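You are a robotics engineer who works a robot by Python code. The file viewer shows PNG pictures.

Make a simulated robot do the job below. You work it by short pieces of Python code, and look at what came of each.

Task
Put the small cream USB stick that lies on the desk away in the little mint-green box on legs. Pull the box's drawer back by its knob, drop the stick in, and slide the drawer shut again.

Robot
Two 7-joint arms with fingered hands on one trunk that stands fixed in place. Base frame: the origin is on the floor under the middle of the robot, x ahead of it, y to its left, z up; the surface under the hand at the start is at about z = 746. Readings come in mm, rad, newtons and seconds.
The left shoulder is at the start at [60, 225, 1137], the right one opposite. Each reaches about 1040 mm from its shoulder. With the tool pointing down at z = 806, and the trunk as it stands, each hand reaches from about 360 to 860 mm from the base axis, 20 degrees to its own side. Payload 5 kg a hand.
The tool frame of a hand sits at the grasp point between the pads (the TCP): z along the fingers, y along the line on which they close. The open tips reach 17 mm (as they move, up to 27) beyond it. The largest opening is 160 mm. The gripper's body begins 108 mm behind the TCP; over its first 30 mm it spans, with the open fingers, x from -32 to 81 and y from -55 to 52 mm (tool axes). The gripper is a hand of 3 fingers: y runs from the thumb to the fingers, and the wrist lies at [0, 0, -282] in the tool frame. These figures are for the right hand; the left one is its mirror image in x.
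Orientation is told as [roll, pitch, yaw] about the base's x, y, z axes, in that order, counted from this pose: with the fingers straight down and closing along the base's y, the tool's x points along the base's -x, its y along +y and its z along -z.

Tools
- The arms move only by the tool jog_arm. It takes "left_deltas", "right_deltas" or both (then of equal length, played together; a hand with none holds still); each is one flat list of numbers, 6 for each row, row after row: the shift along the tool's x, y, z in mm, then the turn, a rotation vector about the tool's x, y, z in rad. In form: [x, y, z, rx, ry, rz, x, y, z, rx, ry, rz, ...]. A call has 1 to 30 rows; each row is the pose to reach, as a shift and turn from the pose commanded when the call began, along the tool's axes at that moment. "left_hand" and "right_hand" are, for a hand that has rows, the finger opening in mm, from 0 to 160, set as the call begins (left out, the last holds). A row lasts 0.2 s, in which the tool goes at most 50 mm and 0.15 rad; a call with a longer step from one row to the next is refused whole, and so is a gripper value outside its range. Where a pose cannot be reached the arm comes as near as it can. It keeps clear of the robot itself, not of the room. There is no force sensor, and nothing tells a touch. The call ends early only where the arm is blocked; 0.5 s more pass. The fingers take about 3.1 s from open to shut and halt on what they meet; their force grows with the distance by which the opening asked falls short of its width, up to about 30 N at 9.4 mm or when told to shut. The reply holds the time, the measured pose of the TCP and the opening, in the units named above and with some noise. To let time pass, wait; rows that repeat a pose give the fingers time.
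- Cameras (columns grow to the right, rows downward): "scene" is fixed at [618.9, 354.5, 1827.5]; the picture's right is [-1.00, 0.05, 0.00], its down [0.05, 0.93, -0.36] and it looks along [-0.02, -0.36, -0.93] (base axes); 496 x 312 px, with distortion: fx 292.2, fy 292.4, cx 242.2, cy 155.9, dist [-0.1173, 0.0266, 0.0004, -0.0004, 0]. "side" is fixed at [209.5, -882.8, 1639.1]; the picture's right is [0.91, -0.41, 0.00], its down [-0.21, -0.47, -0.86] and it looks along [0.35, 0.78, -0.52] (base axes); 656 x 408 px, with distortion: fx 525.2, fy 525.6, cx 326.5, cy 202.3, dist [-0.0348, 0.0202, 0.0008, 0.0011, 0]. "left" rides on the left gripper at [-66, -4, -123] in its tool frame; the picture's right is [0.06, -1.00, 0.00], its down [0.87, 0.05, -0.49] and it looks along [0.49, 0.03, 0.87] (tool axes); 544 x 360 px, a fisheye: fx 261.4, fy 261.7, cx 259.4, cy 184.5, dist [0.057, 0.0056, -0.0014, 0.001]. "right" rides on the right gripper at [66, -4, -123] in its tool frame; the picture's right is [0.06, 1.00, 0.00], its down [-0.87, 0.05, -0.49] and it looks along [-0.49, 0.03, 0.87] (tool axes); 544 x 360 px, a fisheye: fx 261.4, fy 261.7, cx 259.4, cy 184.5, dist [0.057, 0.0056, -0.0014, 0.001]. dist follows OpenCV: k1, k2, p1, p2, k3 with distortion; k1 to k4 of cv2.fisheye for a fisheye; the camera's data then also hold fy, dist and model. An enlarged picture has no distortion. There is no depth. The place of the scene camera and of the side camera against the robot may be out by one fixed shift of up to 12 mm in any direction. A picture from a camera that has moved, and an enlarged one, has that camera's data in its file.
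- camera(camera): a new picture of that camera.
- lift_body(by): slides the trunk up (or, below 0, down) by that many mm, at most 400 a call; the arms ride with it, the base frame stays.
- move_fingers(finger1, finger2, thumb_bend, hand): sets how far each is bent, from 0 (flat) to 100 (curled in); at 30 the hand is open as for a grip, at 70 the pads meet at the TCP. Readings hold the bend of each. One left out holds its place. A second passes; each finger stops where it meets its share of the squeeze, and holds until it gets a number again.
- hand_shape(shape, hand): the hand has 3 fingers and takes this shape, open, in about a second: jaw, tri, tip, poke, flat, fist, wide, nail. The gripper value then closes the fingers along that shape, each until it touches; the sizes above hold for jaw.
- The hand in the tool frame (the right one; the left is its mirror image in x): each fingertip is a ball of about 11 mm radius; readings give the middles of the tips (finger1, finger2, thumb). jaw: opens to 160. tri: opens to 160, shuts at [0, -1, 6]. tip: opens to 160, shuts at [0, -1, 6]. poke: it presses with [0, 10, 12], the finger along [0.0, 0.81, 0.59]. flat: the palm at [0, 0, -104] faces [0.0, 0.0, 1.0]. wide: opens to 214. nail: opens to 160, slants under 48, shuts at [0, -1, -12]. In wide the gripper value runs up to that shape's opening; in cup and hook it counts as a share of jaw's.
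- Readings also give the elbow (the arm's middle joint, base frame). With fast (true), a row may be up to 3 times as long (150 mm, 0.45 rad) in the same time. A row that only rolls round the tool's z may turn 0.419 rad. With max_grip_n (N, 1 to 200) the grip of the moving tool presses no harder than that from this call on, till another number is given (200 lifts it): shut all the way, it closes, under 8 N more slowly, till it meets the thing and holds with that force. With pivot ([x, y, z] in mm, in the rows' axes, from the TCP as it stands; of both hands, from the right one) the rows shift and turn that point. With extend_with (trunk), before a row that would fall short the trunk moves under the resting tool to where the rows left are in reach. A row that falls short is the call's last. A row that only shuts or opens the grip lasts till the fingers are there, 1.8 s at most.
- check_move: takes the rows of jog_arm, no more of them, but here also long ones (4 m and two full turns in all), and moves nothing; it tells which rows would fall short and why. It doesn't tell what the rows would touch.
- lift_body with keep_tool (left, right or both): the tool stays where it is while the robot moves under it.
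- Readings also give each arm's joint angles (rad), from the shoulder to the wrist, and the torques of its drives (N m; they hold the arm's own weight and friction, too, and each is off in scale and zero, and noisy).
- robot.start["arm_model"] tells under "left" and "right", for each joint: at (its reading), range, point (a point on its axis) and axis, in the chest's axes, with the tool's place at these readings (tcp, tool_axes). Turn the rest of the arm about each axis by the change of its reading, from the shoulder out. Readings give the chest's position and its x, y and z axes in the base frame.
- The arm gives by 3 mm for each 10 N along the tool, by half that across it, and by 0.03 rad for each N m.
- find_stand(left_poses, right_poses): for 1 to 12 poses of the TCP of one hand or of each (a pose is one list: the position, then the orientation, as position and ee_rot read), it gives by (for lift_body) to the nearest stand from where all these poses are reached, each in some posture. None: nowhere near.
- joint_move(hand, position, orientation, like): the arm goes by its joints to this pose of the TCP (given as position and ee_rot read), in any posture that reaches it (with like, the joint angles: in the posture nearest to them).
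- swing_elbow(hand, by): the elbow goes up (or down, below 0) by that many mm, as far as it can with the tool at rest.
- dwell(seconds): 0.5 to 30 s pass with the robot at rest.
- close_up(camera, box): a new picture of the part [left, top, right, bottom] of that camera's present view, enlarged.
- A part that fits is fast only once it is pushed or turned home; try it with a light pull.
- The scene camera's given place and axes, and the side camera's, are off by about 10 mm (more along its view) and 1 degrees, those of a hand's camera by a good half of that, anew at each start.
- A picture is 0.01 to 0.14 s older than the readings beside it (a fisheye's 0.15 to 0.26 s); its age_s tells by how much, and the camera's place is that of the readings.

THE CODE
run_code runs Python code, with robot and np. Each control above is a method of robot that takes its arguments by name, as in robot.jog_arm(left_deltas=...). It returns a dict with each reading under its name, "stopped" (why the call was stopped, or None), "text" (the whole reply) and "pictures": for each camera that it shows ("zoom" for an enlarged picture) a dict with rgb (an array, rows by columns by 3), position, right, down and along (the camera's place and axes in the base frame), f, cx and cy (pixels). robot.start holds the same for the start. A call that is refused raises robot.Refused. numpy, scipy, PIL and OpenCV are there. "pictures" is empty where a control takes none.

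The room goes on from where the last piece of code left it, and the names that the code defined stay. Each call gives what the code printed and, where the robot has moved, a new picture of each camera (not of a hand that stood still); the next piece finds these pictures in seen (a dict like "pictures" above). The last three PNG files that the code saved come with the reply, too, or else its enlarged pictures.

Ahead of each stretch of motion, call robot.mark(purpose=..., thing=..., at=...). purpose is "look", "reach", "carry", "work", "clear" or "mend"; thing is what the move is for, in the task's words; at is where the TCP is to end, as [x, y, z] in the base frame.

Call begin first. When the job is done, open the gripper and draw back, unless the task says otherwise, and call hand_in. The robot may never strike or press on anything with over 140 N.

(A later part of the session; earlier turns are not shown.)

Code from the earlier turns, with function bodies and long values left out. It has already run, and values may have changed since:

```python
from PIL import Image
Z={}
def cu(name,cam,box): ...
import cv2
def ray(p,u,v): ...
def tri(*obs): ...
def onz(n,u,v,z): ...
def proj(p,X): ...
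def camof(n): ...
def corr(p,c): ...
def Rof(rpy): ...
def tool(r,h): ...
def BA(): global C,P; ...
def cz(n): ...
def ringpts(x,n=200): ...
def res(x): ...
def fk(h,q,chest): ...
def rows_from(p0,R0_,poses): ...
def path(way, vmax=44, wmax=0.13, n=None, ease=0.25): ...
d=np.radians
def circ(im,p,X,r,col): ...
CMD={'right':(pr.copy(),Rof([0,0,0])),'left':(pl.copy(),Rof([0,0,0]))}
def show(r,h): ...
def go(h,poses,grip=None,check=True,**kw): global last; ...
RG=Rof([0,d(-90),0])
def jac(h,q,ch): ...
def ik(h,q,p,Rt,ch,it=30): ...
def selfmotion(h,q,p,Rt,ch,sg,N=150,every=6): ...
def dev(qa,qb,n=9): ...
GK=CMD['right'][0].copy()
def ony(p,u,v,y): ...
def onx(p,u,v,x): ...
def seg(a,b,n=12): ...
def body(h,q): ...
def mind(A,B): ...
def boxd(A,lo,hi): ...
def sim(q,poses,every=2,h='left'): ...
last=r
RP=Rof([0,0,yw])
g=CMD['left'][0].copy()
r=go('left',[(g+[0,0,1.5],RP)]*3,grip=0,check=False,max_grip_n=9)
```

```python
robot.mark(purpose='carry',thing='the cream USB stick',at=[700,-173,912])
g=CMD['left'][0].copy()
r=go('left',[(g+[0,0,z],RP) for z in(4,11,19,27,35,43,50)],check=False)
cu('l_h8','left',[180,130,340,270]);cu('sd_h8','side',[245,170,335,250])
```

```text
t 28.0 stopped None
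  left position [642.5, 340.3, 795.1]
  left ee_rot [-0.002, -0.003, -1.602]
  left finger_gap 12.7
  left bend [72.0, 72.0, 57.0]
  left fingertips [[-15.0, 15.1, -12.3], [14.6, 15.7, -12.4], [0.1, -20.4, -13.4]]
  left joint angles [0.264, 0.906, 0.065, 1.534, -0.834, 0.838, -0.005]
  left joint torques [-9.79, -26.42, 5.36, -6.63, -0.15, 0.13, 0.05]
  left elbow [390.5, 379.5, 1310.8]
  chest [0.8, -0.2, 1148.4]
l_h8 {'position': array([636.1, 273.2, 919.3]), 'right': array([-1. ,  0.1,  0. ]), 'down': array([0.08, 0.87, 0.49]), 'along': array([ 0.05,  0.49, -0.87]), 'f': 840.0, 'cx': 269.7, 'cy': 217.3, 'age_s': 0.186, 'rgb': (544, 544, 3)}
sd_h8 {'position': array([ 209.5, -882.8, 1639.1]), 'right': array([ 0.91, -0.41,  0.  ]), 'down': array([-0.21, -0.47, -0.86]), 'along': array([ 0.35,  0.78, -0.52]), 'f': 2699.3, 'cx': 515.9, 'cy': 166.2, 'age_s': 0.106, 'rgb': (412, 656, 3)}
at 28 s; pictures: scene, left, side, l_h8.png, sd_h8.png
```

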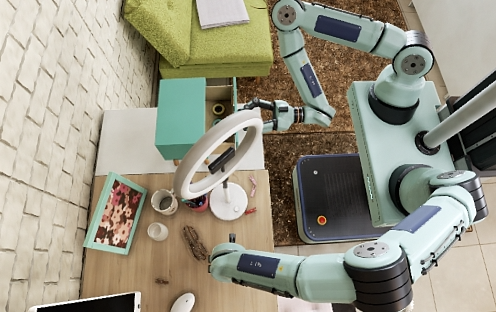

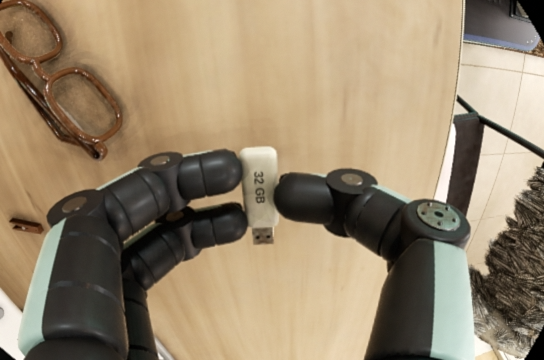

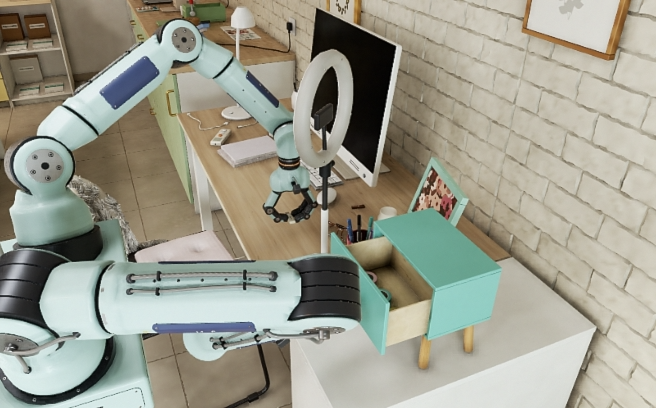

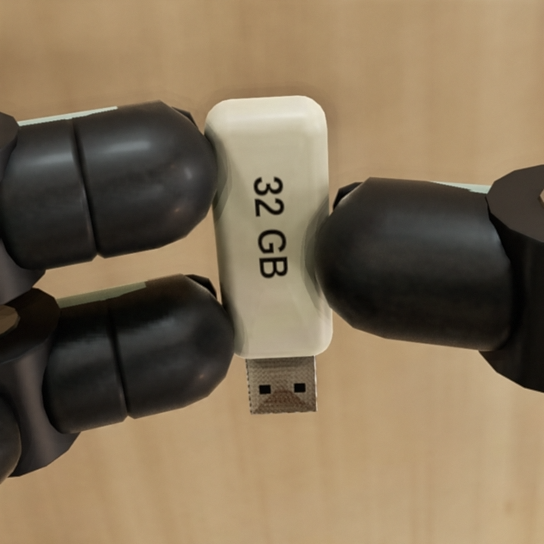

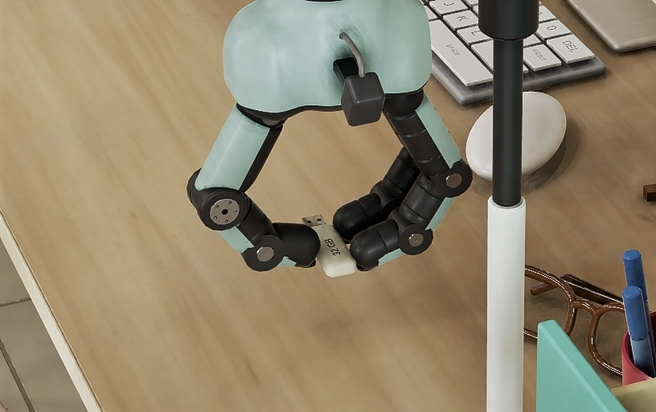

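```python
def handmodel():
    S=[]
    def chain(pts,r,n):
        for a,b in zip(pts[:-1],pts[1:]):
            for p in seg(np.array(a,float),np.array(b,float),5): S.append((p,r,n))
    chain([(0,-45,-104),(0,-77,-58),(0,-56,-21)],16,'thumb');chain([(0,-56,-21),(0,-28,-13)],12,'thumbtip')
    for x in(-15,15): chain([(x,38,-104),(x,70,-58),(x,50,-20)],13,'finger');chain([(x,50,-20),(x,25,-12)],11,'ftip')
    for x in(-25,25):
        for y in(-47,-24,0,24,47):
            for z in(-114,-135,-157): S.append((np.array([x,y,z],float),12,'palm'))
    for z in(-135,-150,-165): S.append((np.array([40,0,z],float),14,'blk'))
    S.append((np.array([-70,-4,-131.]),22,'cam'))
    chain([(-16,-3,-5),(32,-3,-5)],6,'stick')
    return np.array([s[0] for s in S]),np.array([s[1] for s in S]),[s[2] for s in S]
HP,HR,HN=handmodel()
BOX={'top':([712.7,-271,982],[872,-21,991]),'front':([606,-270,856],[614,-22,991]),'ifront':([614,-260,856],[620,-32,960]),'w-':([614,-261,856],[760,-254,960]),'w+':([614,-38,856],[760,-31,960]),'back':([755,-260,856],[762,-32,960]),'rolls':([651,-227,866],[697,-54,885]),'c-':([712.7,-271,856],[872,-262,991]),'c+':([712.7,-30,856],[872,-21,991])}
def hclear(p,R):
    A=p+HP@R.T;out={}
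    for k,(lo,hi) in BOX.items():
        dd=np.linalg.norm(np.maximum(0,np.maximum(np.array(lo)-A,A-np.array(hi))),axis=1)-HR;i=dd.argmin();out[k]=(round(dd[i]),HN[i])
    return out
for drop,rpy in(([704,-109,910],[12,-23,0]),([704,-109,912],[10,-22,0]),([704,-141,910],[0,-23,0])):
    RD=Rof(d(rpy));drop=np.array(drop,float);print(drop,rpy)
    for s in(0,30,60,90,120,150): print('  ',s,hclear(drop-s*RD[:,2],RD))
RD=Rof(d([11,-23,0]));drop=np.array([704,-109,911.])
hovD=drop-140*RD[:,2];print(hovD)
way=[CMD['left'],(np.array([535,255,915.]),Rof(d([0,-8,-72]))),(np.array([440,60,1040.]),Rof(d([4,-20,-35]))),(np.array([510,-105,1065.]),Rof(d([9,-23,-6]))),(hovD,RD)]
ps=path(way);print(len(ps))
q=sim(np.array(last['left_joint angles']),ps)
q=sim(q,path([way[-1],(drop,RD)],vmax=25))
print(robot.check_move(left_deltas=rows_from(*CMD['left'],ps+[(drop,RD)]))['text'])
```

```text
[ 704. -109.  910.] [12, -23, 0]
   0 {'top': (8, 'finger'), 'front': (11, 'blk'), 'ifront': (28, 'palm'), 'w-': (42, 'thumb'), 'w+': (5, 'finger'), 'back': (32, 'stick'), 'rolls': (10, 'stick'), 'c-': (54, 'thumb'), 'c+': (19, 'finger')}
   30 {'top': (8, 'finger'), 'front': (22, 'palm'), 'ifront': (30, 'finger'), 'w-': (37, 'thumb'), 'w+': (18, 'finger'), 'back': (43, 'stick'), 'rolls': (37, 'stick'), 'c-': (53, 'thumb'), 'c+': (30, 'finger')}
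   60 {'top': (13, 'ftip'), 'front': (23, 'finger'), 'ifront': (24, 'stick'), 'w-': (45, 'thumb'), 'w+': (33, 'finger'), 'back': (57, 'stick'), 'rolls': (64, 'stick'), 'c-': (56, 'thumb'), 'c+': (43, 'finger')}
   90 {'top': (26, 'stick'), 'front': (18, 'stick'), 'ifront': (23, 'stick'), 'w-': (60, 'thumb'), 'w+': (56, 'finger'), 'back': (77, 'stick'), 'rolls': (92, 'stick'), 'c-': (67, 'thumb'), 'c+': (62, 'finger')}
   120 {'top': (50, 'stick'), 'front': (17, 'stick'), 'ifront': (44, 'stick'), 'w-': (74, 'thumb'), 'w+': (82, 'finger'), 'back': (102, 'stick'), 'rolls': (121, 'stick'), 'c-': (81, 'thumb'), 'c+': (87, 'finger')}
   150 {'top': (77, 'stick'), 'front': (40, 'stick'), 'ifront': (70, 'stick'), 'w-': (92, 'thumb'), 'w+': (108, 'finger'), 'back': (129, 'stick'), 'rolls': (150, 'stick'), 'c-': (96, 'thumb'), 'c+': (114, 'finger')}
[ 704. -109.  912.] [10, -22, 0]
   0 {'top': (6, 'finger'), 'front': (15, 'blk'), 'ifront': (32, 'finger'), 'w-': (43, 'thumb'), 'w+': (2, 'finger'), 'back': (32, 'stick'), 'rolls': (13, 'stick'), 'c-': (56, 'thumb'), 'c+': (16, 'finger')}
   30 {'top': (7, 'finger'), 'front': (26, 'finger'), 'ifront': (32, 'finger'), 'w-': (41, 'thumb'), 'w+': (16, 'finger'), 'back': (43, 'stick'), 'rolls': (40, 'stick'), 'c-': (56, 'thumb'), 'c+': (27, 'finger')}
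   60 {'top': (12, 'ftip'), 'front': (26, 'finger'), 'ifront': (25, 'stick'), 'w-': (52, 'thumb'), 'w+': (32, 'finger'), 'back': (56, 'stick'), 'rolls': (68, 'stick'), 'c-': (60, 'thumb'), 'c+': (39, 'finger')}
   90 {'top': (26, 'stick'), 'front': (19, 'stick'), 'ifront': (27, 'stick'), 'w-': (66, 'thumb'), 'w+': (55, 'finger'), 'back': (78, 'stick'), 'rolls': (96, 'stick'), 'c-': (72, 'thumb'), 'c+': (58, 'finger')}
   120 {'top': (51, 'stick'), 'front': (21, 'stick'), 'ifront': (48, 'stick'), 'w-': (81, 'thumb'), 'w+': (81, 'finger'), 'back': (103, 'stick'), 'rolls': (125, 'stick'), 'c-': (85, 'thumb'), 'c+': (83, 'finger')}
   150 {'top': (79, 'stick'), 'front': (44, 'stick'), 'ifront': (75, 'stick'), 'w-': (100, 'thumb'), 'w+': (108, 'finger'), 'back': (130, 'stick'), 'rolls': (154, 'stick'), 'c-': (102, 'thumb'), 'c+': (111, 'finger')}
[ 704. -141.  910.] [0, -23, 0]
   0 {'top': (9, 'finger'), 'front': (14, 'blk'), 'ifront': (30, 'finger'), 'w-': (20, 'thumb'), 'w+': (20, 'finger'), 'back': (31, 'ftip'), 'rolls': (11, 'stick'), 'c-': (38, 'thumb'), 'c+': (32, 'finger')}
   30 {'top': (8, 'finger'), 'front': (23, 'finger'), 'ifront': (30, 'finger'), 'w-': (31, 'thumb'), 'w+': (28, 'finger'), 'back': (43, 'ftip'), 'rolls': (39, 'stick'), 'c-': (46, 'thumb'), 'c+': (38, 'finger')}
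   60 {'top': (12, 'ftip'), 'front': (23, 'finger'), 'ifront': (23, 'stick'), 'w-': (45, 'thumb'), 'w+': (42, 'finger'), 'back': (58, 'stick'), 'rolls': (66, 'stick'), 'c-': (57, 'thumb'), 'c+': (50, 'finger')}
   90 {'top': (28, 'stick'), 'front': (17, 'stick'), 'ifront': (24, 'stick'), 'w-': (61, 'thumb'), 'w+': (57, 'finger'), 'back': (79, 'stick'), 'rolls': (95, 'stick'), 'c-': (70, 'thumb'), 'c+': (63, 'finger')}
   120 {'top': (53, 'stick'), 'front': (19, 'stick'), 'ifront': (47, 'stick'), 'w-': (82, 'thumb'), 'w+': (77, 'finger'), 'back': (105, 'stick'), 'rolls': (124, 'stick'), 'c-': (87, 'thumb'), 'c+': (82, 'finger')}
   150 {'top': (81, 'stick'), 'front': (43, 'stick'), 'ifront': (74, 'stick'), 'w-': (106, 'thumb'), 'w+': (101, 'finger'), 'back': (132, 'stick'), 'rolls': (154, 'stick'), 'c-': (110, 'thumb'), 'c+': (106, 'finger')}
[ 650.3  -135.71 1037.5 ]
24
0 [642. 337. 801.] [ 0.26  0.9   0.06  1.54 -0.83  0.84  0.01] el [ 387.  380. 1322.] ring 120 fore arm 320 upper/upper box 265 cam 
2 [623. 327. 820.] [ 0.25  0.83  0.07  1.64 -0.81  0.81  0.07] el [ 372.  382. 1345.] ring 116 cam arm 320 upper/upper box 256 cam 
4 [586. 303. 858.] [ 0.24  0.7   0.08  1.8  -0.75  0.76  0.21] el [ 340.  383. 1388.] ring 109 cam arm 308 cam/fing box 239 cam 
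6 [539. 259. 911.] [ 0.19  0.52  0.1   2.   -0.66  0.7   0.4 ] el [ 291.  376. 1438.] ring 104 cam arm 285 cam/fing box 217 cam 
8 [496. 203. 961.] [ 0.04  0.35  0.07  2.21 -0.62  0.58  0.78] el [ 233.  353. 1485.] ring 91 cam arm 252 fing/palm box 208 cam 
10 [ 459.  139. 1006.] [-0.23  0.22  0.02  2.36 -0.69  0.53  1.29] el [ 182.  330. 1514.] ring 79 cam arm 197 fing/palm box 188 fing 
12 [ 440.   63. 1039.] [-0.54  0.2  -0.02  2.39 -0.91  0.55  1.97] el [ 163.  300. 1526.] ring 76 cam arm 145 fing/palm box 161 fing 
14 [ 456.  -19. 1055.] [-0.78  0.38 -0.02  2.21 -1.04  0.76  2.4 ] el [ 193.  227. 1525.] ring 87 cam arm 98 fing/palm box 131 fing 
16 [ 496.  -93. 1064.] [-0.9   0.6  -0.04  1.91 -1.06  0.99  2.55] el [ 223.  142. 1503.] ring 105 fing arm 75 fing/palm box 106 fing 
18 [ 563. -125. 1058.] [-0.88  0.79 -0.08  1.62 -1.04  1.13  2.49] el [ 262.   88. 1465.] ring 114 fing arm 83 fing/fing box 57 fing 
20 [ 619. -134. 1046.] [-0.83  0.92 -0.1   1.41 -1.03  1.19  2.4 ] el [ 294.   64. 1430.] ring 124 palm arm 67 fing/fing box 27 fing 
22 [ 647. -136. 1038.] [-0.8   0.98 -0.1   1.3  -1.03  1.23  2.35] el [ 310.   54. 1410.] ring 128 fore arm 69 fing/fing box 26 fing 
23 [ 650. -136. 1038.] [-0.8   0.99 -0.1   1.29 -1.03  1.23  2.34] el [ 312.   53. 1408.] ring 127 fore arm 69 fing/fing box 28 fing 
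0 [ 653. -135. 1032.] [-0.79  0.99 -0.1   1.29 -1.03  1.22  2.35] el [ 315.   53. 1405.] ring 123 fore arm 66 fing/fing box 25 fing 
2 [ 668. -127.  995.] [-0.75  1.04 -0.11  1.29 -1.03  1.15  2.39] el [ 330.   50. 1387.] ring 101 fore arm 52 fing/fing box 14 fing 
4 [ 686. -118.  953.] [-0.71  1.11 -0.11  1.27 -1.04  1.08  2.42] el [ 348.   47. 1363.] ring 78 fore arm 48 fing/fing box 6 fing 
6 [ 702. -110.  916.] [-0.68  1.17 -0.12  1.24 -1.04  1.02  2.44] el [ 363.   44. 1339.] ring 60 fore arm 48 fing/fing box 6 fing 
7 [ 704. -109.  911.] [-0.67  1.18 -0.12  1.23 -1.04  1.01  2.44] el [ 366.   44. 1335.] ring 57 fore arm 48 fing/fing box 7 fing 
every row is in reach
left fingertips at the last pose, as now bent (base frame): [[711.0, -95.0, 919.0], [683.0, -95.0, 907.0], [699.0, -131.0, 908.0]]
at 28 s; pictures: scene, side
```

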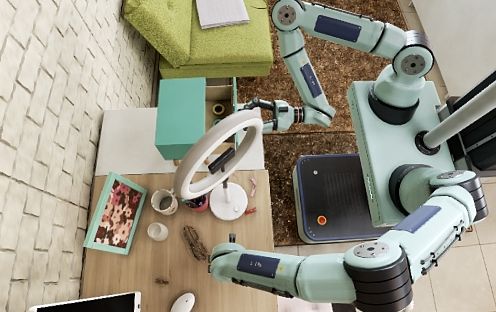

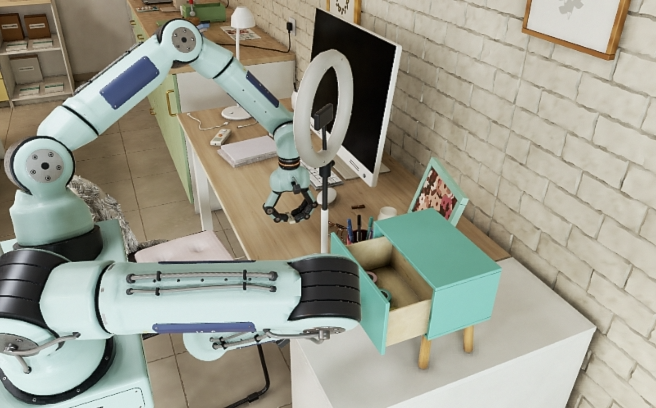

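```python
RD=Rof(d([14,-20,0]));drop=np.array([698,-111,913.])
for s in(0,30,60,90,120): print('  ',s,hclear(drop-s*RD[:,2],RD))
hovD=drop-135*RD[:,2];print(hovD)
way=[CMD['left'],(np.array([535,255,915.]),Rof(d([0,-8,-72]))),(np.array([440,60,1040.]),Rof(d([5,-18,-35]))),(np.array([510,-108,1065.]),Rof(d([11,-20,-6]))),(hovD,RD)]
ps=path(way,vmax=42);print(len(ps))
q=sim(np.array(last['left_joint angles']),ps,every=3)
r=go('left',ps)
print(r['right_position'],r['right_finger_gap'],r['right_elbow'])
cu('l_d1','left',[110,40,410,300]);cu('sd_d3','side',[310,150,520,340])
```

```text
0 {'top': (10, 'finger'), 'front': (15, 'palm'), 'ifront': (29, 'finger'), 'w-': (38, 'thumb'), 'w+': (10, 'finger'), 'back': (37, 'stick'), 'rolls': (15, 'stick'), 'c-': (52, 'thumb'), 'c+': (24, 'finger')}
   30 {'top': (9, 'finger'), 'front': (24, 'finger'), 'ifront': (29, 'finger'), 'w-': (34, 'thumb'), 'w+': (24, 'finger'), 'back': (47, 'stick'), 'rolls': (42, 'stick'), 'c-': (51, 'thumb'), 'c+': (36, 'finger')}
   60 {'top': (16, 'stick'), 'front': (24, 'finger'), 'ifront': (21, 'stick'), 'w-': (43, 'thumb'), 'w+': (41, 'finger'), 'back': (60, 'stick'), 'rolls': (70, 'stick'), 'c-': (52, 'thumb'), 'c+': (49, 'finger')}
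   90 {'top': (28, 'stick'), 'front': (17, 'stick'), 'ifront': (27, 'stick'), 'w-': (57, 'thumb'), 'w+': (65, 'finger'), 'back': (80, 'stick'), 'rolls': (98, 'stick'), 'c-': (64, 'thumb'), 'c+': (69, 'finger')}
   120 {'top': (52, 'stick'), 'front': (21, 'stick'), 'ifront': (50, 'stick'), 'w-': (72, 'thumb'), 'w+': (92, 'finger'), 'back': (104, 'stick'), 'rolls': (127, 'stick'), 'c-': (77, 'thumb'), 'c+': (94, 'finger')}
[ 653.2  -143.66 1036.09]
25
0 [643. 338. 801.] [ 0.26  0.9   0.06  1.54 -0.83  0.84  0.  ] el [ 388.  380. 1322.] ring 120 fore arm 320 upper/upper box 265 cam 
3 [609. 319. 834.] [ 0.25  0.78  0.07  1.7  -0.79  0.79  0.12] el [ 361.  383. 1361.] ring 113 cam arm 320 upper/upper box 250 cam 
6 [545. 266. 903.] [ 0.2   0.55  0.1   1.98 -0.68  0.71  0.37] el [ 298.  377. 1432.] ring 104 cam arm 287 cam/fing box 220 cam 
9 [483. 184. 976.] [-0.06  0.3   0.04  2.26 -0.65  0.57  0.94] el [ 217.  343. 1496.] ring 85 cam arm 235 fing/palm box 206 cam 
12 [ 442.   82. 1033.] [-0.48  0.21 -0.01  2.38 -0.86  0.59  1.79] el [ 167.  305. 1524.] ring 73 cam arm 158 fing/palm box 168 fing 
15 [ 463.  -37. 1058.] [-0.81  0.45 -0.01  2.11 -1.02  0.88  2.38] el [ 206.  202. 1519.] ring 93 fing arm 89 fing/palm box 126 fing 
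18 [ 539. -123. 1062.] [-0.9   0.78 -0.07  1.62 -1.02  1.2   2.43] el [ 255.   89. 1469.] ring 115 fing arm 83 fing/fore box 71 fing 
21 [ 624. -142. 1044.] [-0.83  0.99 -0.1   1.26 -1.02  1.34  2.28] el [ 304.   44. 1409.] ring 138 palm arm 65 fing/fing box 25 fing 
24 [ 653. -144. 1036.] [-0.8   1.07 -0.12  1.14 -1.02  1.38  2.21] el [ 321.   33. 1384.] ring 132 fore arm 68 fing/fing box 28 fing 
t 33.6 stopped None
  left position [651.8, -143.2, 1034.9]
  left ee_rot [0.241, -0.351, -0.001]
  left finger_gap 12.2
  left bend [73.0, 73.0, 57.0]
  left fingertips [[-15.5, 14.5, -12.6], [15.3, 15.0, -12.6], [0.6, -20.2, -12.9]]
  left joint angles [-0.799, 1.059, -0.108, 1.145, -1.025, 1.377, 2.224]
  left joint torques [-8.68, -27.98, 2.56, -9.76, -0.71, -0.11, 0.06]
  left elbow [320.9, 34.0, 1377.5]
  chest [0.8, -0.3, 1148.5]
[588.2, -147.0, 923.2] 13.7 [433.2, -380.4, 1148.6]
l_d1 {'position': array([ 675. , -176.3, 1170. ]), 'right': array([ 0.02, -0.97, -0.24]), 'down': array([-0.98, -0.06,  0.16]), 'along': array([-0.17,  0.24, -0.96]), 'f': 390.1, 'cx': 270.4, 'cy': 301.9, 'age_s': 0.204, 'rgb': (544, 544, 3)}
sd_d3 {'position': array([ 209.5, -882.8, 1639.1]), 'right': array([ 0.91, -0.41,  0.  ]), 'down': array([-0.21, -0.47, -0.86]), 'along': array([ 0.35,  0.78, -0.52]), 'f': 1133.0, 'cx': 136.2, 'cy': 113.3, 'age_s': 0.091, 'rgb': (412, 656, 3)}
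at 34 s; pictures: scene, left, side, l_d1.png, sd_d3.png
```

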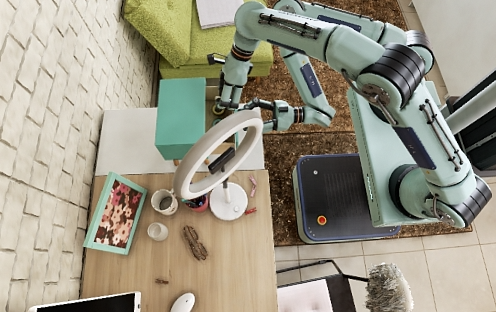

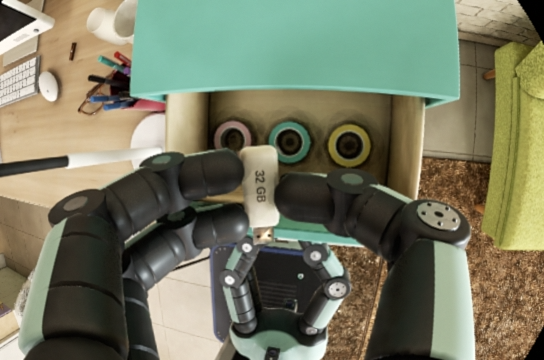

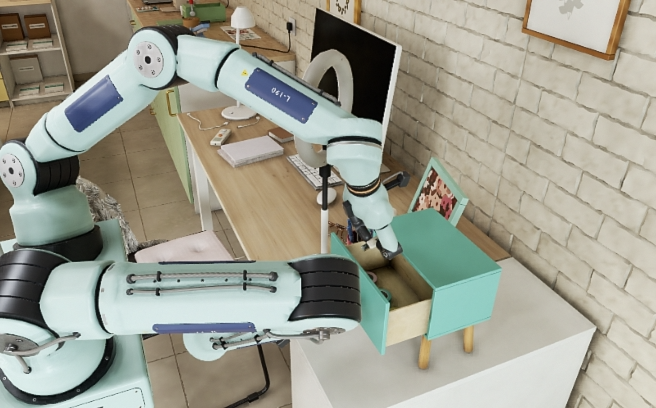

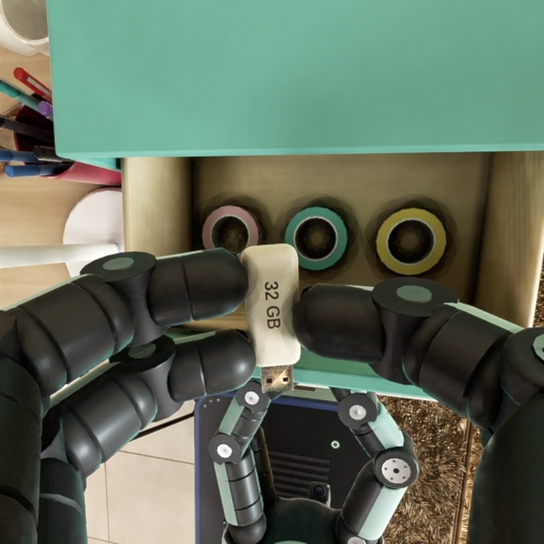

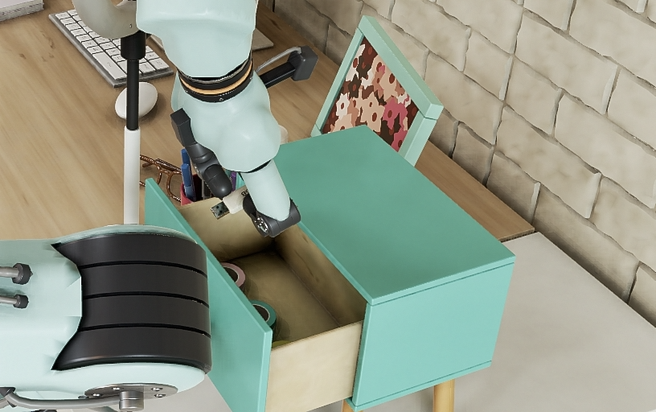

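```python
p=cz('l_d1')
print('top edge',onz(p,57,153,991),onz(p,300,150,991),onz(p,540,145,991))
print('rolls',[onz(p,u,v,885) for u,v in((230,231),(316,238),(411,241))])
print('teal edges',onz(p,285,238,885),onz(p,347,238,885),onz(p,316,207,885),onz(p,316,270,885),'pink edge',onz(p,258,231,885))
print('front panel top',onz(p,330,372,991),onz(p,330,386,991))
print('wall +y top',onz(p,124,200,957),onz(p,131,200,957),'floor',onz(p,193,200,866),onz(p,487,200,866))
p5,R5=tool(last,'left')
for u,v in((269,247),(277,392),(274,305)):
    o,dd=ray(p,u,v);o2=R5.T@(o-p5);d2=R5.T@dd;print('stick in tool',o2+d2*(-8-o2[2])/d2[2])
print(R5@np.array([30,-2.5,-5]))
```

```text
top edge [714.25 -18.69 991.  ] [ 712.34 -144.66  991.  ] [ 711.67 -237.36  991.  ]
rolls [array([677.34, -74.28, 885.  ]), array([ 673.72, -139.5 ,  885.  ]), array([ 673.29, -204.13,  885.  ])]
teal edges [ 673.16 -116.81  885.  ] [ 674.25 -161.34  885.  ] [ 695.36 -138.57  885.  ] [ 650.79 -140.48  885.  ] pink edge [677.78 -96.22 885.  ]
front panel top [ 612.62 -162.52  991.  ] [ 605.71 -162.85  991.  ]
wall +y top [693.83 -33.43 957.  ] [693.84 -38.13 957.  ] floor [701.61 -35.48 866.  ] [ 702.01 -252.9   866.  ]
stick in tool [-24.22  -1.48  -8.  ]
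stick in tool [34.92 -0.82 -8.  ]
stick in tool [-3.52 -1.85 -8.  ]
[-29.64  -3.59  -6.32]
at 34 s; pictures: none, as the robot has not moved
```

```python
drop=np.array([698.5,-108.5,911.])
print(hclear(drop,RD))
robot.mark(purpose='carry',thing='the cream USB stick',at=[float(x) for x in drop])
CMD['left']=(np.array([652.4,-143.4,1035.3]),RD)
ps=path([CMD['left'],(drop,RD)],vmax=22);print(len(ps))
r=go('left',ps)
print(r['right_position'],r['right_finger_gap'],r['right_joint torques'])
cu('l_d2','left',[130,60,390,280]);cu('sd_d4','side',[310,150,520,340])
```

```text
{'top': (10, 'finger'), 'front': (15, 'palm'), 'ifront': (29, 'finger'), 'w-': (41, 'thumb'), 'w+': (7, 'finger'), 'back': (37, 'stick'), 'rolls': (13, 'stick'), 'c-': (54, 'thumb'), 'c+': (22, 'finger')}
9
t 35.9 stopped None
  left position [696.7, -108.5, 912.7]
  left ee_rot [0.241, -0.351, -0.001]
  left finger_gap 12.2
  left bend [73.0, 73.0, 57.0]
  left fingertips [[-15.5, 14.5, -12.6], [15.3, 15.0, -12.6], [0.6, -20.2, -12.9]]
  left joint angles [-0.674, 1.206, -0.112, 1.159, -1.031, 1.143, 2.344]
  left joint torques [-8.94, -29.19, 1.91, -9.35, -0.81, -0.22, 0.08]
  left elbow [366.7, 37.7, 1318.4]
  chest [0.2, -0.3, 1146.4]
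[588.2, -147.0, 923.2] 13.7 [-7.1, -20.43, 7.14, 0.74, -1.32, -1.2, -0.42]
l_d2 {'position': array([ 719.2, -142.6, 1046. ]), 'right': array([ 0.02, -0.97, -0.25]), 'down': array([-0.98, -0.06,  0.16]), 'along': array([-0.17,  0.24, -0.96]), 'f': 474.9, 'cx': 270.2, 'cy': 305.1, 'age_s': 0.193, 'rgb': (544, 544, 3)}
sd_d4 {'position': array([ 209.5, -882.8, 1639.1]), 'right': array([ 0.91, -0.41,  0.  ]), 'down': array([-0.21, -0.47, -0.86]), 'along': array([ 0.35,  0.78, -0.52]), 'f': 1133.0, 'cx': 136.2, 'cy': 113.3, 'age_s': 0.113, 'rgb': (412, 656, 3)}
at 36 s; pictures: scene, left, side, l_d2.png, sd_d4.png
```

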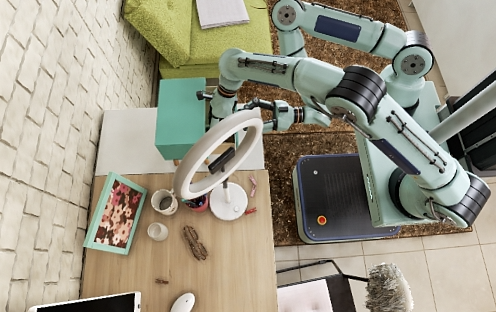

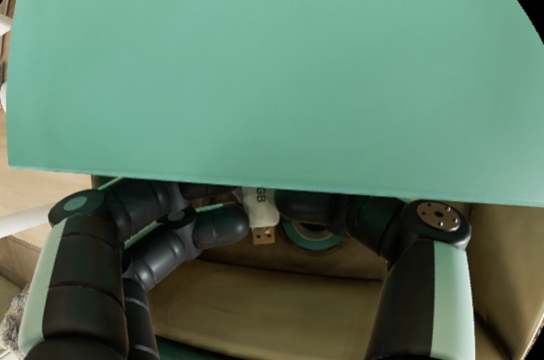

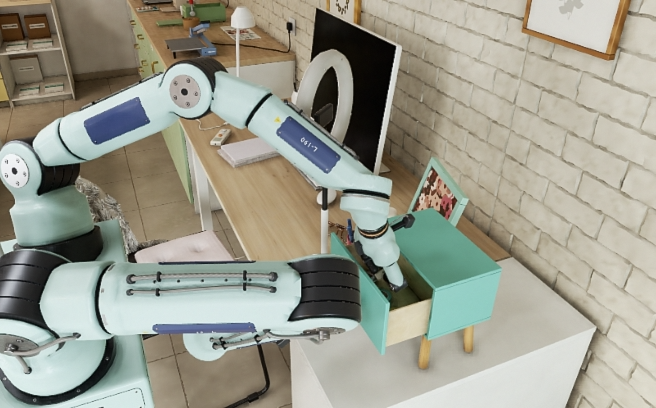

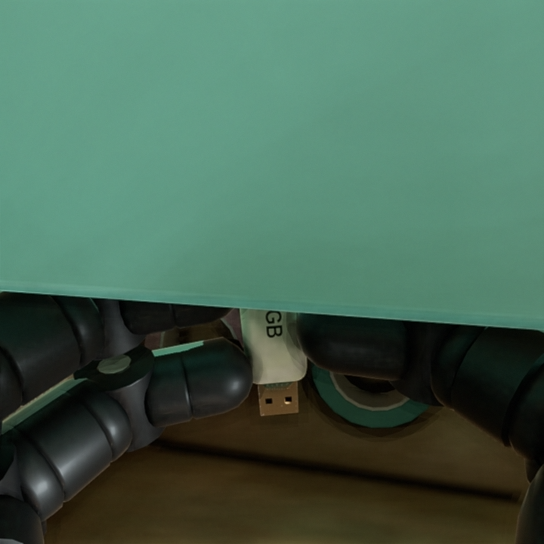

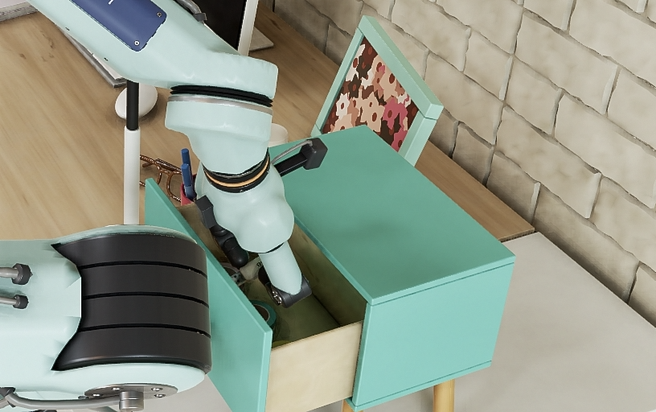

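```python
robot.mark(purpose='clear',thing='the cream USB stick',at=[float(x) for x in hovD])
r=go('left',[CMD['left']],grip=30,check=False)
cu('l_d3','left',[130,60,390,280]);cu('sd_d5','side',[345,235,435,325])
```

```text
t 37.1 stopped None
  left position [697.1, -108.4, 912.6]
  left ee_rot [0.241, -0.351, -0.001]
  left finger_gap 28.1
  left bend [68.0, 68.0, 52.0]
  left fingertips [[-15.5, 25.1, -11.6], [15.5, 24.9, -12.2], [0.4, -27.3, -13.8]]
  left joint angles [-0.674, 1.206, -0.112, 1.159, -1.031, 1.143, 2.344]
  left joint torques [-9.36, -29.31, 2.02, -9.16, -0.78, -0.12, 0.07]
  left elbow [366.7, 37.7, 1318.4]
  chest [0.2, -0.3, 1146.4]
l_d3 {'position': array([ 719.6, -142.5, 1045.9]), 'right': array([ 0.02, -0.97, -0.25]), 'down': array([-0.98, -0.06,  0.16]), 'along': array([-0.17,  0.24, -0.96]), 'f': 474.9, 'cx': 270.2, 'cy': 305.1, 'age_s': 0.188, 'rgb': (544, 544, 3)}
sd_d5 {'position': array([ 209.5, -882.8, 1639.1]), 'right': array([ 0.91, -0.41,  0.  ]), 'down': array([-0.21, -0.47, -0.86]), 'along': array([ 0.35,  0.78, -0.52]), 'f': 2397.0, 'cx': 37.8, 'cy': -149.3, 'age_s': 0.108, 'rgb': (412, 656, 3)}
at 37 s; pictures: scene, left, side, l_d3.png, sd_d5.png
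```

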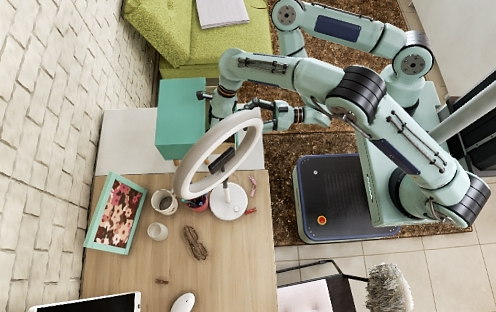

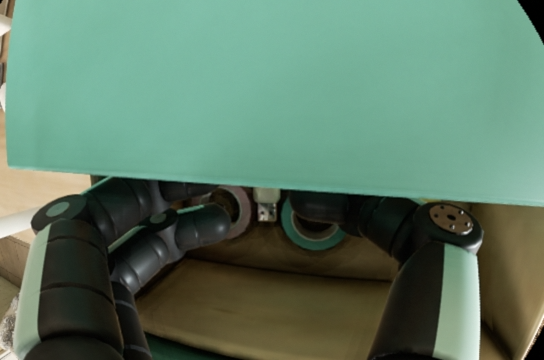

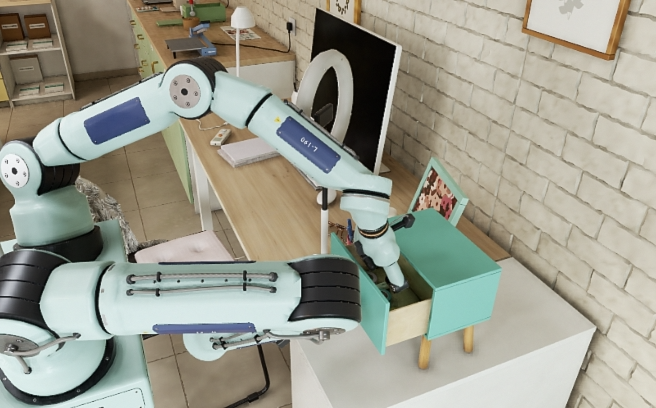

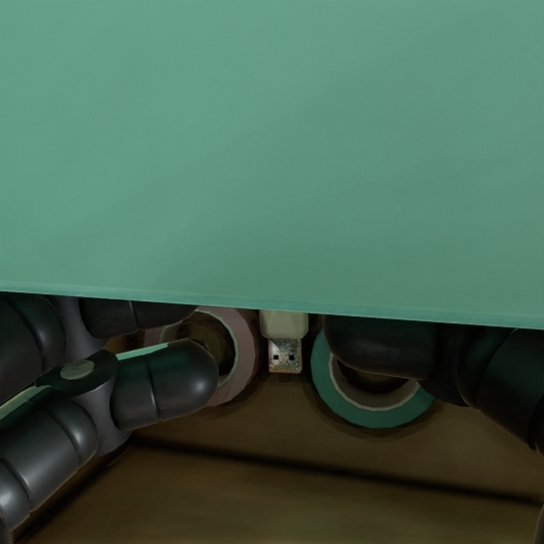

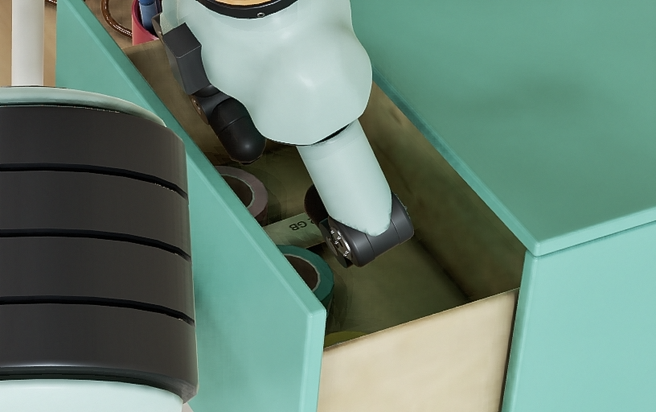

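```python
ax=RD[:,2];p0=CMD['left'][0]
endL=np.array([425,130,1110.])
way=[CMD['left']]+[(p0-s*ax,RD) for s in(50,100,135)]+[(np.array([590,-140,1080.]),RD),(np.array([490,-90,1095.]),Rof(d([10,-20,-3]))),(np.array([430,30,1105.]),Rof(d([4,-17,-10]))),(endL,Rof(d([0,-12,-15])))]
ps=path(way,vmax=40,ease=0.25);print(len(ps))
worst=[min(v[0] for v in hclear(p,R).values()) for p,R in ps];print(worst)
q=sim(np.array(last['left_joint angles']),ps,every=2)
```

```text
19
[9, 10, 11, 17, 14, 38, 66, 86, 109, 132, 154, 173, 188, 202, 216, 230, 240, 245, 247]
0 [ 697. -110.  915.] [-0.68  1.21 -0.11  1.15 -1.03  1.15  2.34] el [ 367.   35. 1325.] ring 63 fore arm 47 fing/fing box 8 fing 
2 [ 686. -118.  946.] [-0.71  1.17 -0.11  1.16 -1.03  1.2   2.32] el [ 355.   36. 1343.] ring 79 fore arm 47 fing/fing box 9 fing 
4 [ 664. -134. 1007.] [-0.77  1.09 -0.11  1.16 -1.03  1.32  2.26] el [ 332.   36. 1373.] ring 113 fore arm 53 fing/fing box 20 fing 
6 [ 618. -141. 1067.] [-0.85  0.97 -0.11  1.25 -1.03  1.4   2.25] el [ 297.   46. 1417.] ring 131 fing arm 87 fing/fing box 48 fing 
8 [ 544. -127. 1088.] [-0.91  0.78 -0.08  1.54 -1.02  1.31  2.39] el [ 253.   84. 1469.] ring 110 fing arm 91 fing/fore box 90 fing 
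10 [ 481.  -80. 1096.] [-0.92  0.57 -0.05  1.85 -1.    1.17  2.49] el [ 213.  150. 1509.] ring 96 fing arm 100 fing/fore box 136 fing 
12 [ 441.  -12. 1102.] [-0.84  0.34 -0.02  2.1  -0.95  1.05  2.42] el [ 175.  231. 1530.] ring 83 cam arm 140 fing/wrist box 173 fing 
14 [ 427.   63. 1107.] [-0.7   0.15 -0.04  2.23 -0.85  0.98  2.14] el [ 137.  300. 1532.] ring 67 cam arm 192 fing/palm box 197 fing 
16 [ 425.  113. 1109.] [-0.6   0.06 -0.08  2.25 -0.76  0.99  1.88] el [ 115.  330. 1529.] ring 78 cam arm 230 fing/palm box 220 fing 
18 [ 425.  130. 1110.] [-0.57  0.04 -0.1   2.25 -0.74  0.99  1.79] el [ 108.  338. 1528.] ring 85 cam arm 243 fing/palm box 229 fing
at 37 s; pictures: none, as the robot has not moved
```

```python
robot.mark(purpose='clear',thing='the cream USB stick',at=[float(x) for x in endL])
r=go('left',ps)
print(r['right_position'],r['right_finger_gap'],r['right_fingertips'])
cu('sd_d6','side',[335,225,445,335]);cu('s_d6','scene',[150,70,290,225])
```

```text
t 41.2 stopped None
  left position [425.9, 132.2, 1110.2]
  left ee_rot [-0.003, -0.215, -0.258]
  left finger_gap 28.2
  left bend [68.0, 68.0, 52.0]
  left fingertips [[-14.8, 25.6, -12.7], [15.5, 24.9, -12.2], [0.4, -27.3, -13.8]]
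  left joint angles [-0.55, 0.037, -0.089, 2.255, -0.735, 0.986, 1.789]
  left joint torques [-4.36, -7.65, 4.43, -8.64, -0.36, -0.21, 0.1]
  left elbow [108.1, 338.4, 1523.1]
  chest [0.6, -1.1, 1148.2]
[588.2, -147.0, 923.1] 13.7 [[15.4, 13.9, 6.5], [-15.5, 12.2, 5.1], [-0.5, -18.5, 3.5]]
sd_d6 {'position': array([ 209.5, -882.8, 1639.1]), 'right': array([ 0.91, -0.41,  0.  ]), 'down': array([-0.21, -0.47, -0.86]), 'along': array([ 0.35,  0.78, -0.52]), 'f': 1961.2, 'cx': 90.3, 'cy': -84.8, 'age_s': 0.096, 'rgb': (412, 656, 3)}
s_d6 {'position': array([ 618.9,  354.5, 1827.5]), 'right': array([-1.  ,  0.05,  0.  ]), 'down': array([ 0.05,  0.93, -0.36]), 'along': array([-0.02, -0.36, -0.93]), 'f': 575.8, 'cx': 293.0, 'cy': 172.9, 'age_s': 0.106, 'rgb': (312, 496, 3)}
at 41 s; pictures: scene, left, side, sd_d6.png, s_d6.png
```

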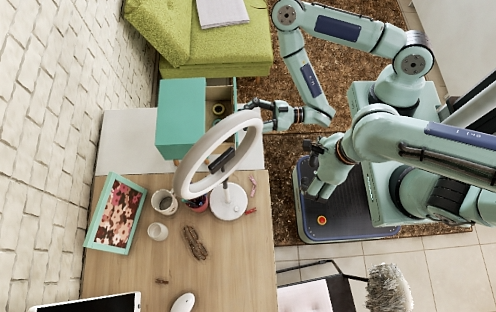

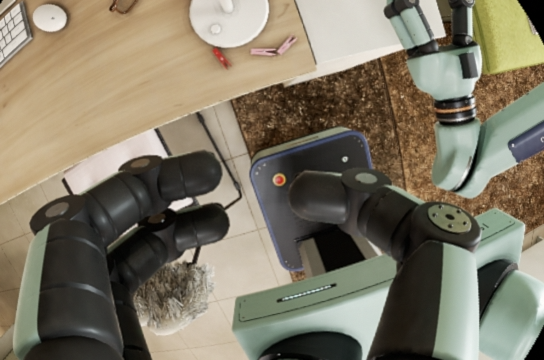

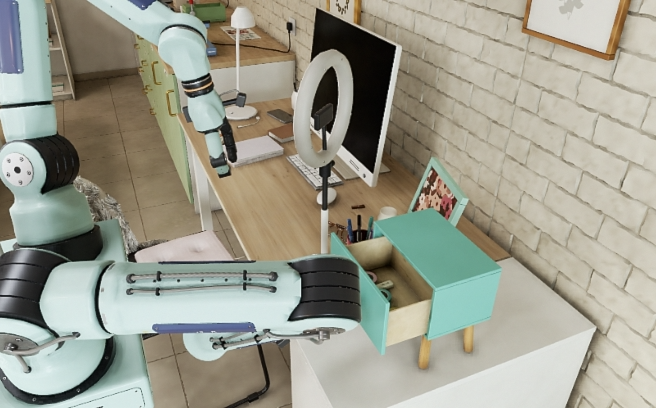

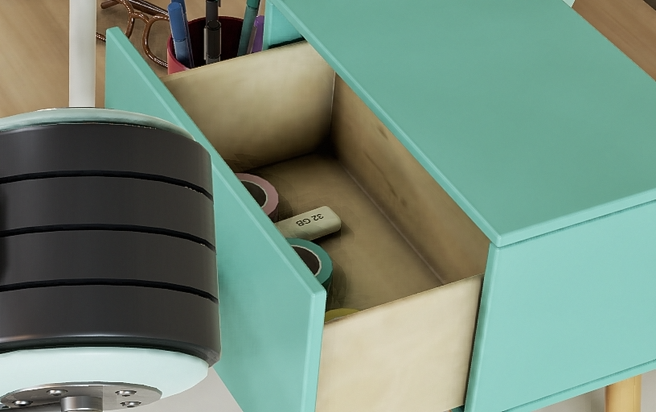

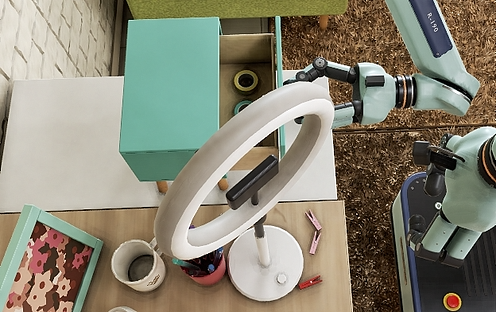

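```python
robot.mark(purpose='work',thing="the box's drawer",at=[684.5,-146,923])
ps=path([CMD['right'],(GK+[1,0,0],RG)],vmax=12,ease=0.3);print(len(ps))
r=go('right',ps)
cu('r_c1','right',[180,130,340,260]);cu('s_c1','scene',[130,65,280,175]);cu('sd_c1','side',[340,190,520,380])
```

```text
12
t 43.9 stopped None
  right position [684.4, -147.3, 923.2]
  right ee_rot [2.011, -1.567, -2.013]
  right finger_gap 14.0
  right bend [69.0, 70.0, 65.0]
  right fingertips [[15.0, 14.1, 4.7], [-15.0, 12.0, 4.5], [-0.5, -18.5, 3.5]]
  right joint angles [0.164, 1.199, 0.148, 2.19, 0.705, -2.26, -1.265]
  right joint torques [-7.6, -21.19, 5.89, -1.37, -0.74, -0.7, -0.48]
  right elbow [446.0, -319.9, 1221.3]
  chest [0.3, -1.1, 1148.7]
r_c1 {'position': array([ 561.2, -151.1,  856.6]), 'right': array([ 0.  ,  1.  , -0.06]), 'down': array([-0.49,  0.05,  0.87]), 'along': array([0.87, 0.03, 0.49]), 'f': 844.9, 'cx': 269.6, 'cy': 235.1, 'age_s': 0.181, 'rgb': (544, 544, 3)}
s_c1 {'position': array([ 618.9,  354.5, 1827.5]), 'right': array([-1.  ,  0.05,  0.  ]), 'down': array([ 0.05,  0.93, -0.36]), 'along': array([-0.02, -0.36, -0.93]), 'f': 806.2, 'cx': 354.3, 'cy': 257.9, 'age_s': 0.093, 'rgb': (312, 496, 3)}
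sd_c1 {'position': array([ 209.5, -882.8, 1639.1]), 'right': array([ 0.91, -0.41,  0.  ]), 'down': array([-0.21, -0.47, -0.86]), 'along': array([ 0.35,  0.78, -0.52]), 'f': 1132.0, 'cx': 103.7, 'cy': 26.7, 'age_s': 0.117, 'rgb': (412, 656, 3)}
at 44 s; pictures: scene, right, side, r_c1.png, s_c1.png, sd_c1.png
```

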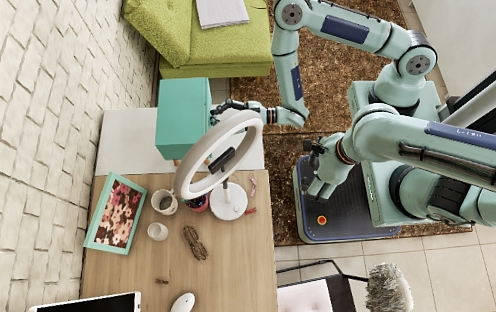

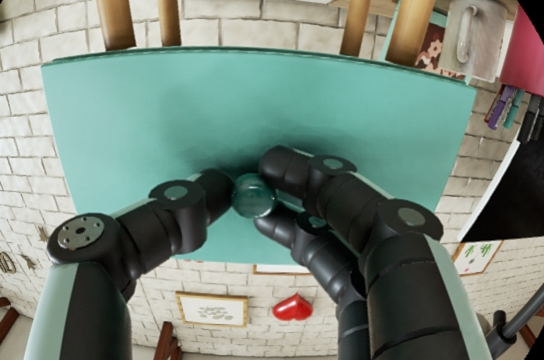

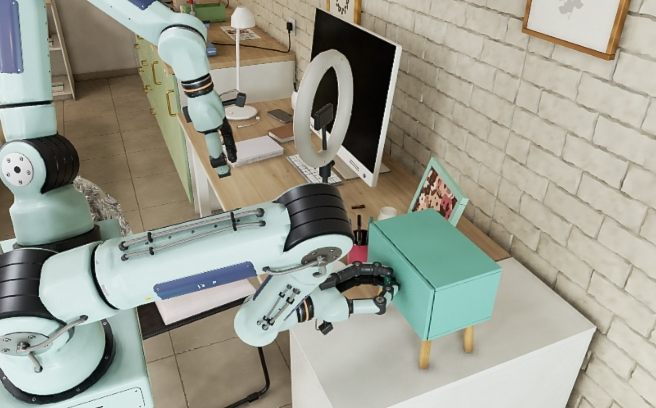

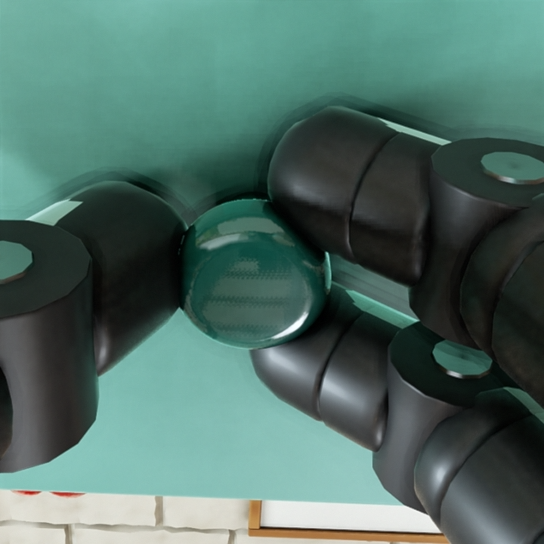

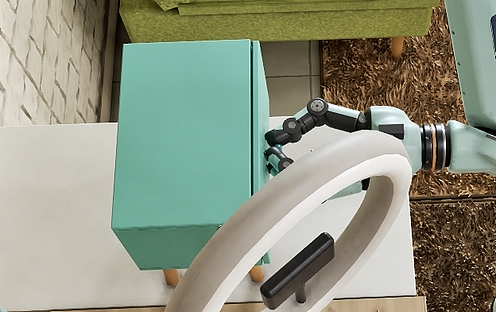

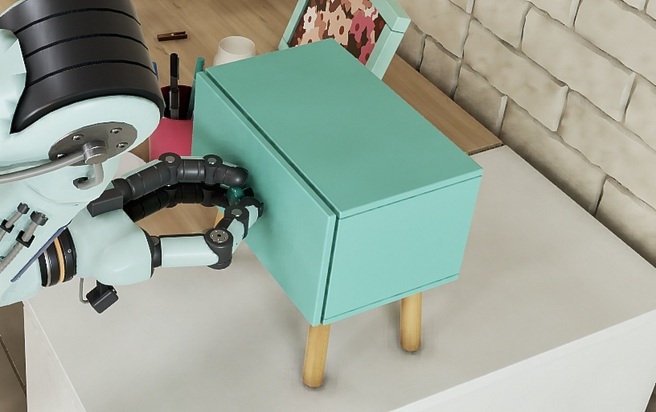

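```python
def prof(n,rows,c0,c1): return Z[n]['rgb'][rows[0]:rows[1],c0:c1].astype(float).mean(2).mean(0).round()
for n in('s_box','s_c1'): print(n,prof(n,(50,60),244,266))
for n in('sd_box','sd_c1'): print(n,prof(n,(262,264),314,340))
a=np.hstack([cv2.resize(Z[n]['rgb'][190:260,300:370],None,fx=6,fy=6,interpolation=cv2.INTER_CUBIC) for n in('sd_box','sd_c1')])
b=np.hstack([cv2.resize(Z[n]['rgb'][25:95,220:290],None,fx=6,fy=6,interpolation=cv2.INTER_CUBIC) for n in('s_box','s_c1')])
Image.fromarray(np.vstack([a,b])).save('cmp.png')
```

```text
s_box [170. 170. 170. 170. 164. 228. 124.  11.  98. 186. 162. 171. 164. 189. 210. 205. 199.  88.  56.  71.  71.  70.]
s_c1 [171. 171. 171. 170. 166. 228. 110.   4.  46. 170. 180. 170. 170. 176. 210. 201. 208. 136.  59.  68.  72.  71.]
sd_box [172. 172. 172. 172. 173. 173. 172. 178. 194. 193. 183. 185. 185. 186. 196. 112.  48. 106. 198. 192. 182. 184. 185. 185. 185. 186.]
sd_c1 [172. 174. 172. 172. 173. 172. 173. 184. 198. 194. 186. 187. 184. 188. 184.  96.  66.  85. 154. 203. 183. 184. 184. 184. 185. 185.]
at 44 s; pictures: cmp.png
```

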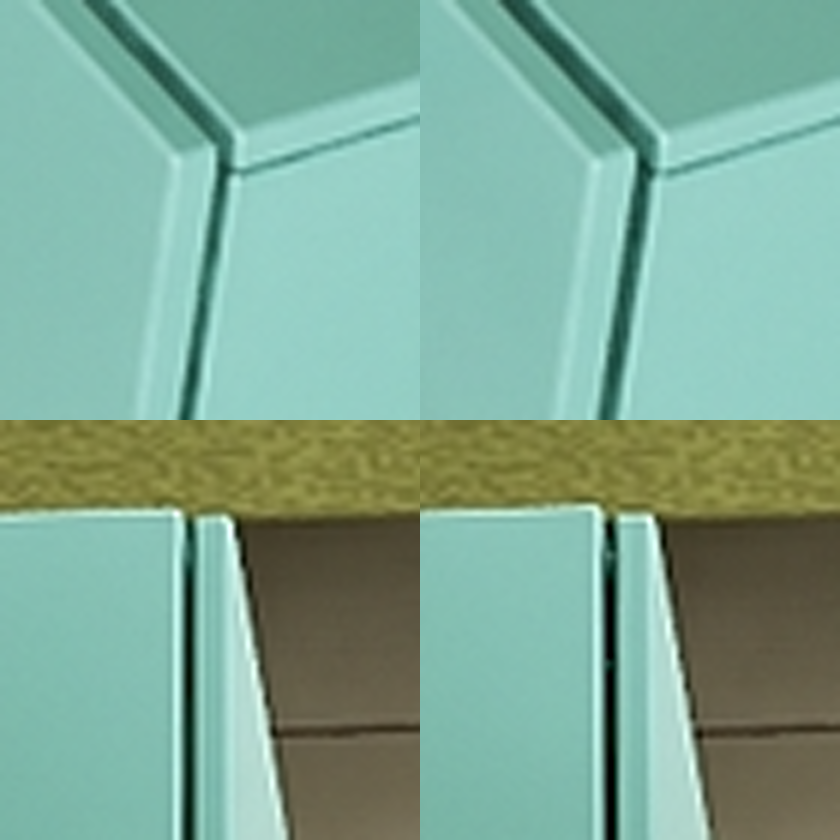

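```python
endR=np.array([590,-160,915.])
robot.mark(purpose='clear',thing="the drawer's knob",at=[float(x) for x in endR])
r=go('right',[CMD['right']],grip=46,check=False)
if r['right_finger_gap']>38:
    p0=CMD['right'][0]
    ps=path([CMD['right'],(p0-[40,0,0],RG),(endR,RG)],vmax=25)
    r=go('right',ps,grip=80)
cu('s_e','scene',[130,65,280,175]);cu('sd_e','side',[340,190,520,380]);cu('s_alle','scene',[70,90,310,312])
```

```text
t 45.6 stopped None
  right position [684.4, -147.1, 921.9]
  right ee_rot [1.86, -1.569, -1.859]
  right finger_gap 50.5
  right bend [59.0, 55.0, 58.0]
  right fingertips [[14.9, 32.8, 6.3], [-15.9, 41.5, 6.6], [0.2, -35.8, 4.9]]
  right joint angles [0.164, 1.199, 0.145, 2.19, 0.7, -2.26, -1.264]
  right joint torques [-8.87, -24.64, 6.57, -2.03, -1.18, -1.39, -0.44]
  right elbow [446.0, -319.9, 1221.3]
  chest [0.5, -1.1, 1148.6]
t 47.4 stopped None
  right position [589.4, -161.1, 916.2]
  right ee_rot [1.334, -1.565, -1.335]
  right finger_gap 79.7
  right bend [50.0, 50.0, 50.0]
  right fingertips [[14.5, 51.3, 5.7], [-14.0, 49.8, 5.8], [0.2, -52.6, 5.0]]
  right joint angles [0.431, 1.314, 0.288, 2.412, 0.768, -2.7, -1.234]
  right joint torques [-7.39, -21.26, 8.15, 1.08, -1.53, -1.54, -0.42]
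  right elbow [427.8, -392.9, 1146.9]
  chest [0.8, -1.4, 1147.8]
s_e {'position': array([ 618.9,  354.5, 1827.5]), 'right': array([-1.  ,  0.05,  0.  ]), 'down': array([ 0.05,  0.93, -0.36]), 'along': array([-0.02, -0.36, -0.93]), 'f': 806.2, 'cx': 354.3, 'cy': 257.9, 'age_s': 0.111, 'rgb': (312, 496, 3)}
sd_e {'position': array([ 209.5, -882.8, 1639.1]), 'right': array([ 0.91, -0.41,  0.  ]), 'down': array([-0.21, -0.47, -0.86]), 'along': array([ 0.35,  0.78, -0.52]), 'f': 1132.0, 'cx': 103.7, 'cy': 26.7, 'age_s': 0.101, 'rgb': (412, 656, 3)}
s_alle {'position': array([ 618.9,  354.5, 1827.5]), 'right': array([-1.  ,  0.05,  0.  ]), 'down': array([ 0.05,  0.93, -0.36]), 'along': array([-0.02, -0.36, -0.93]), 'f': 384.6, 'cx': 323.3, 'cy': 90.8, 'age_s': 0.111, 'rgb': (312, 496, 3)}
at 47 s; pictures: scene, right, side, s_e.png, sd_e.png, s_alle.png
```

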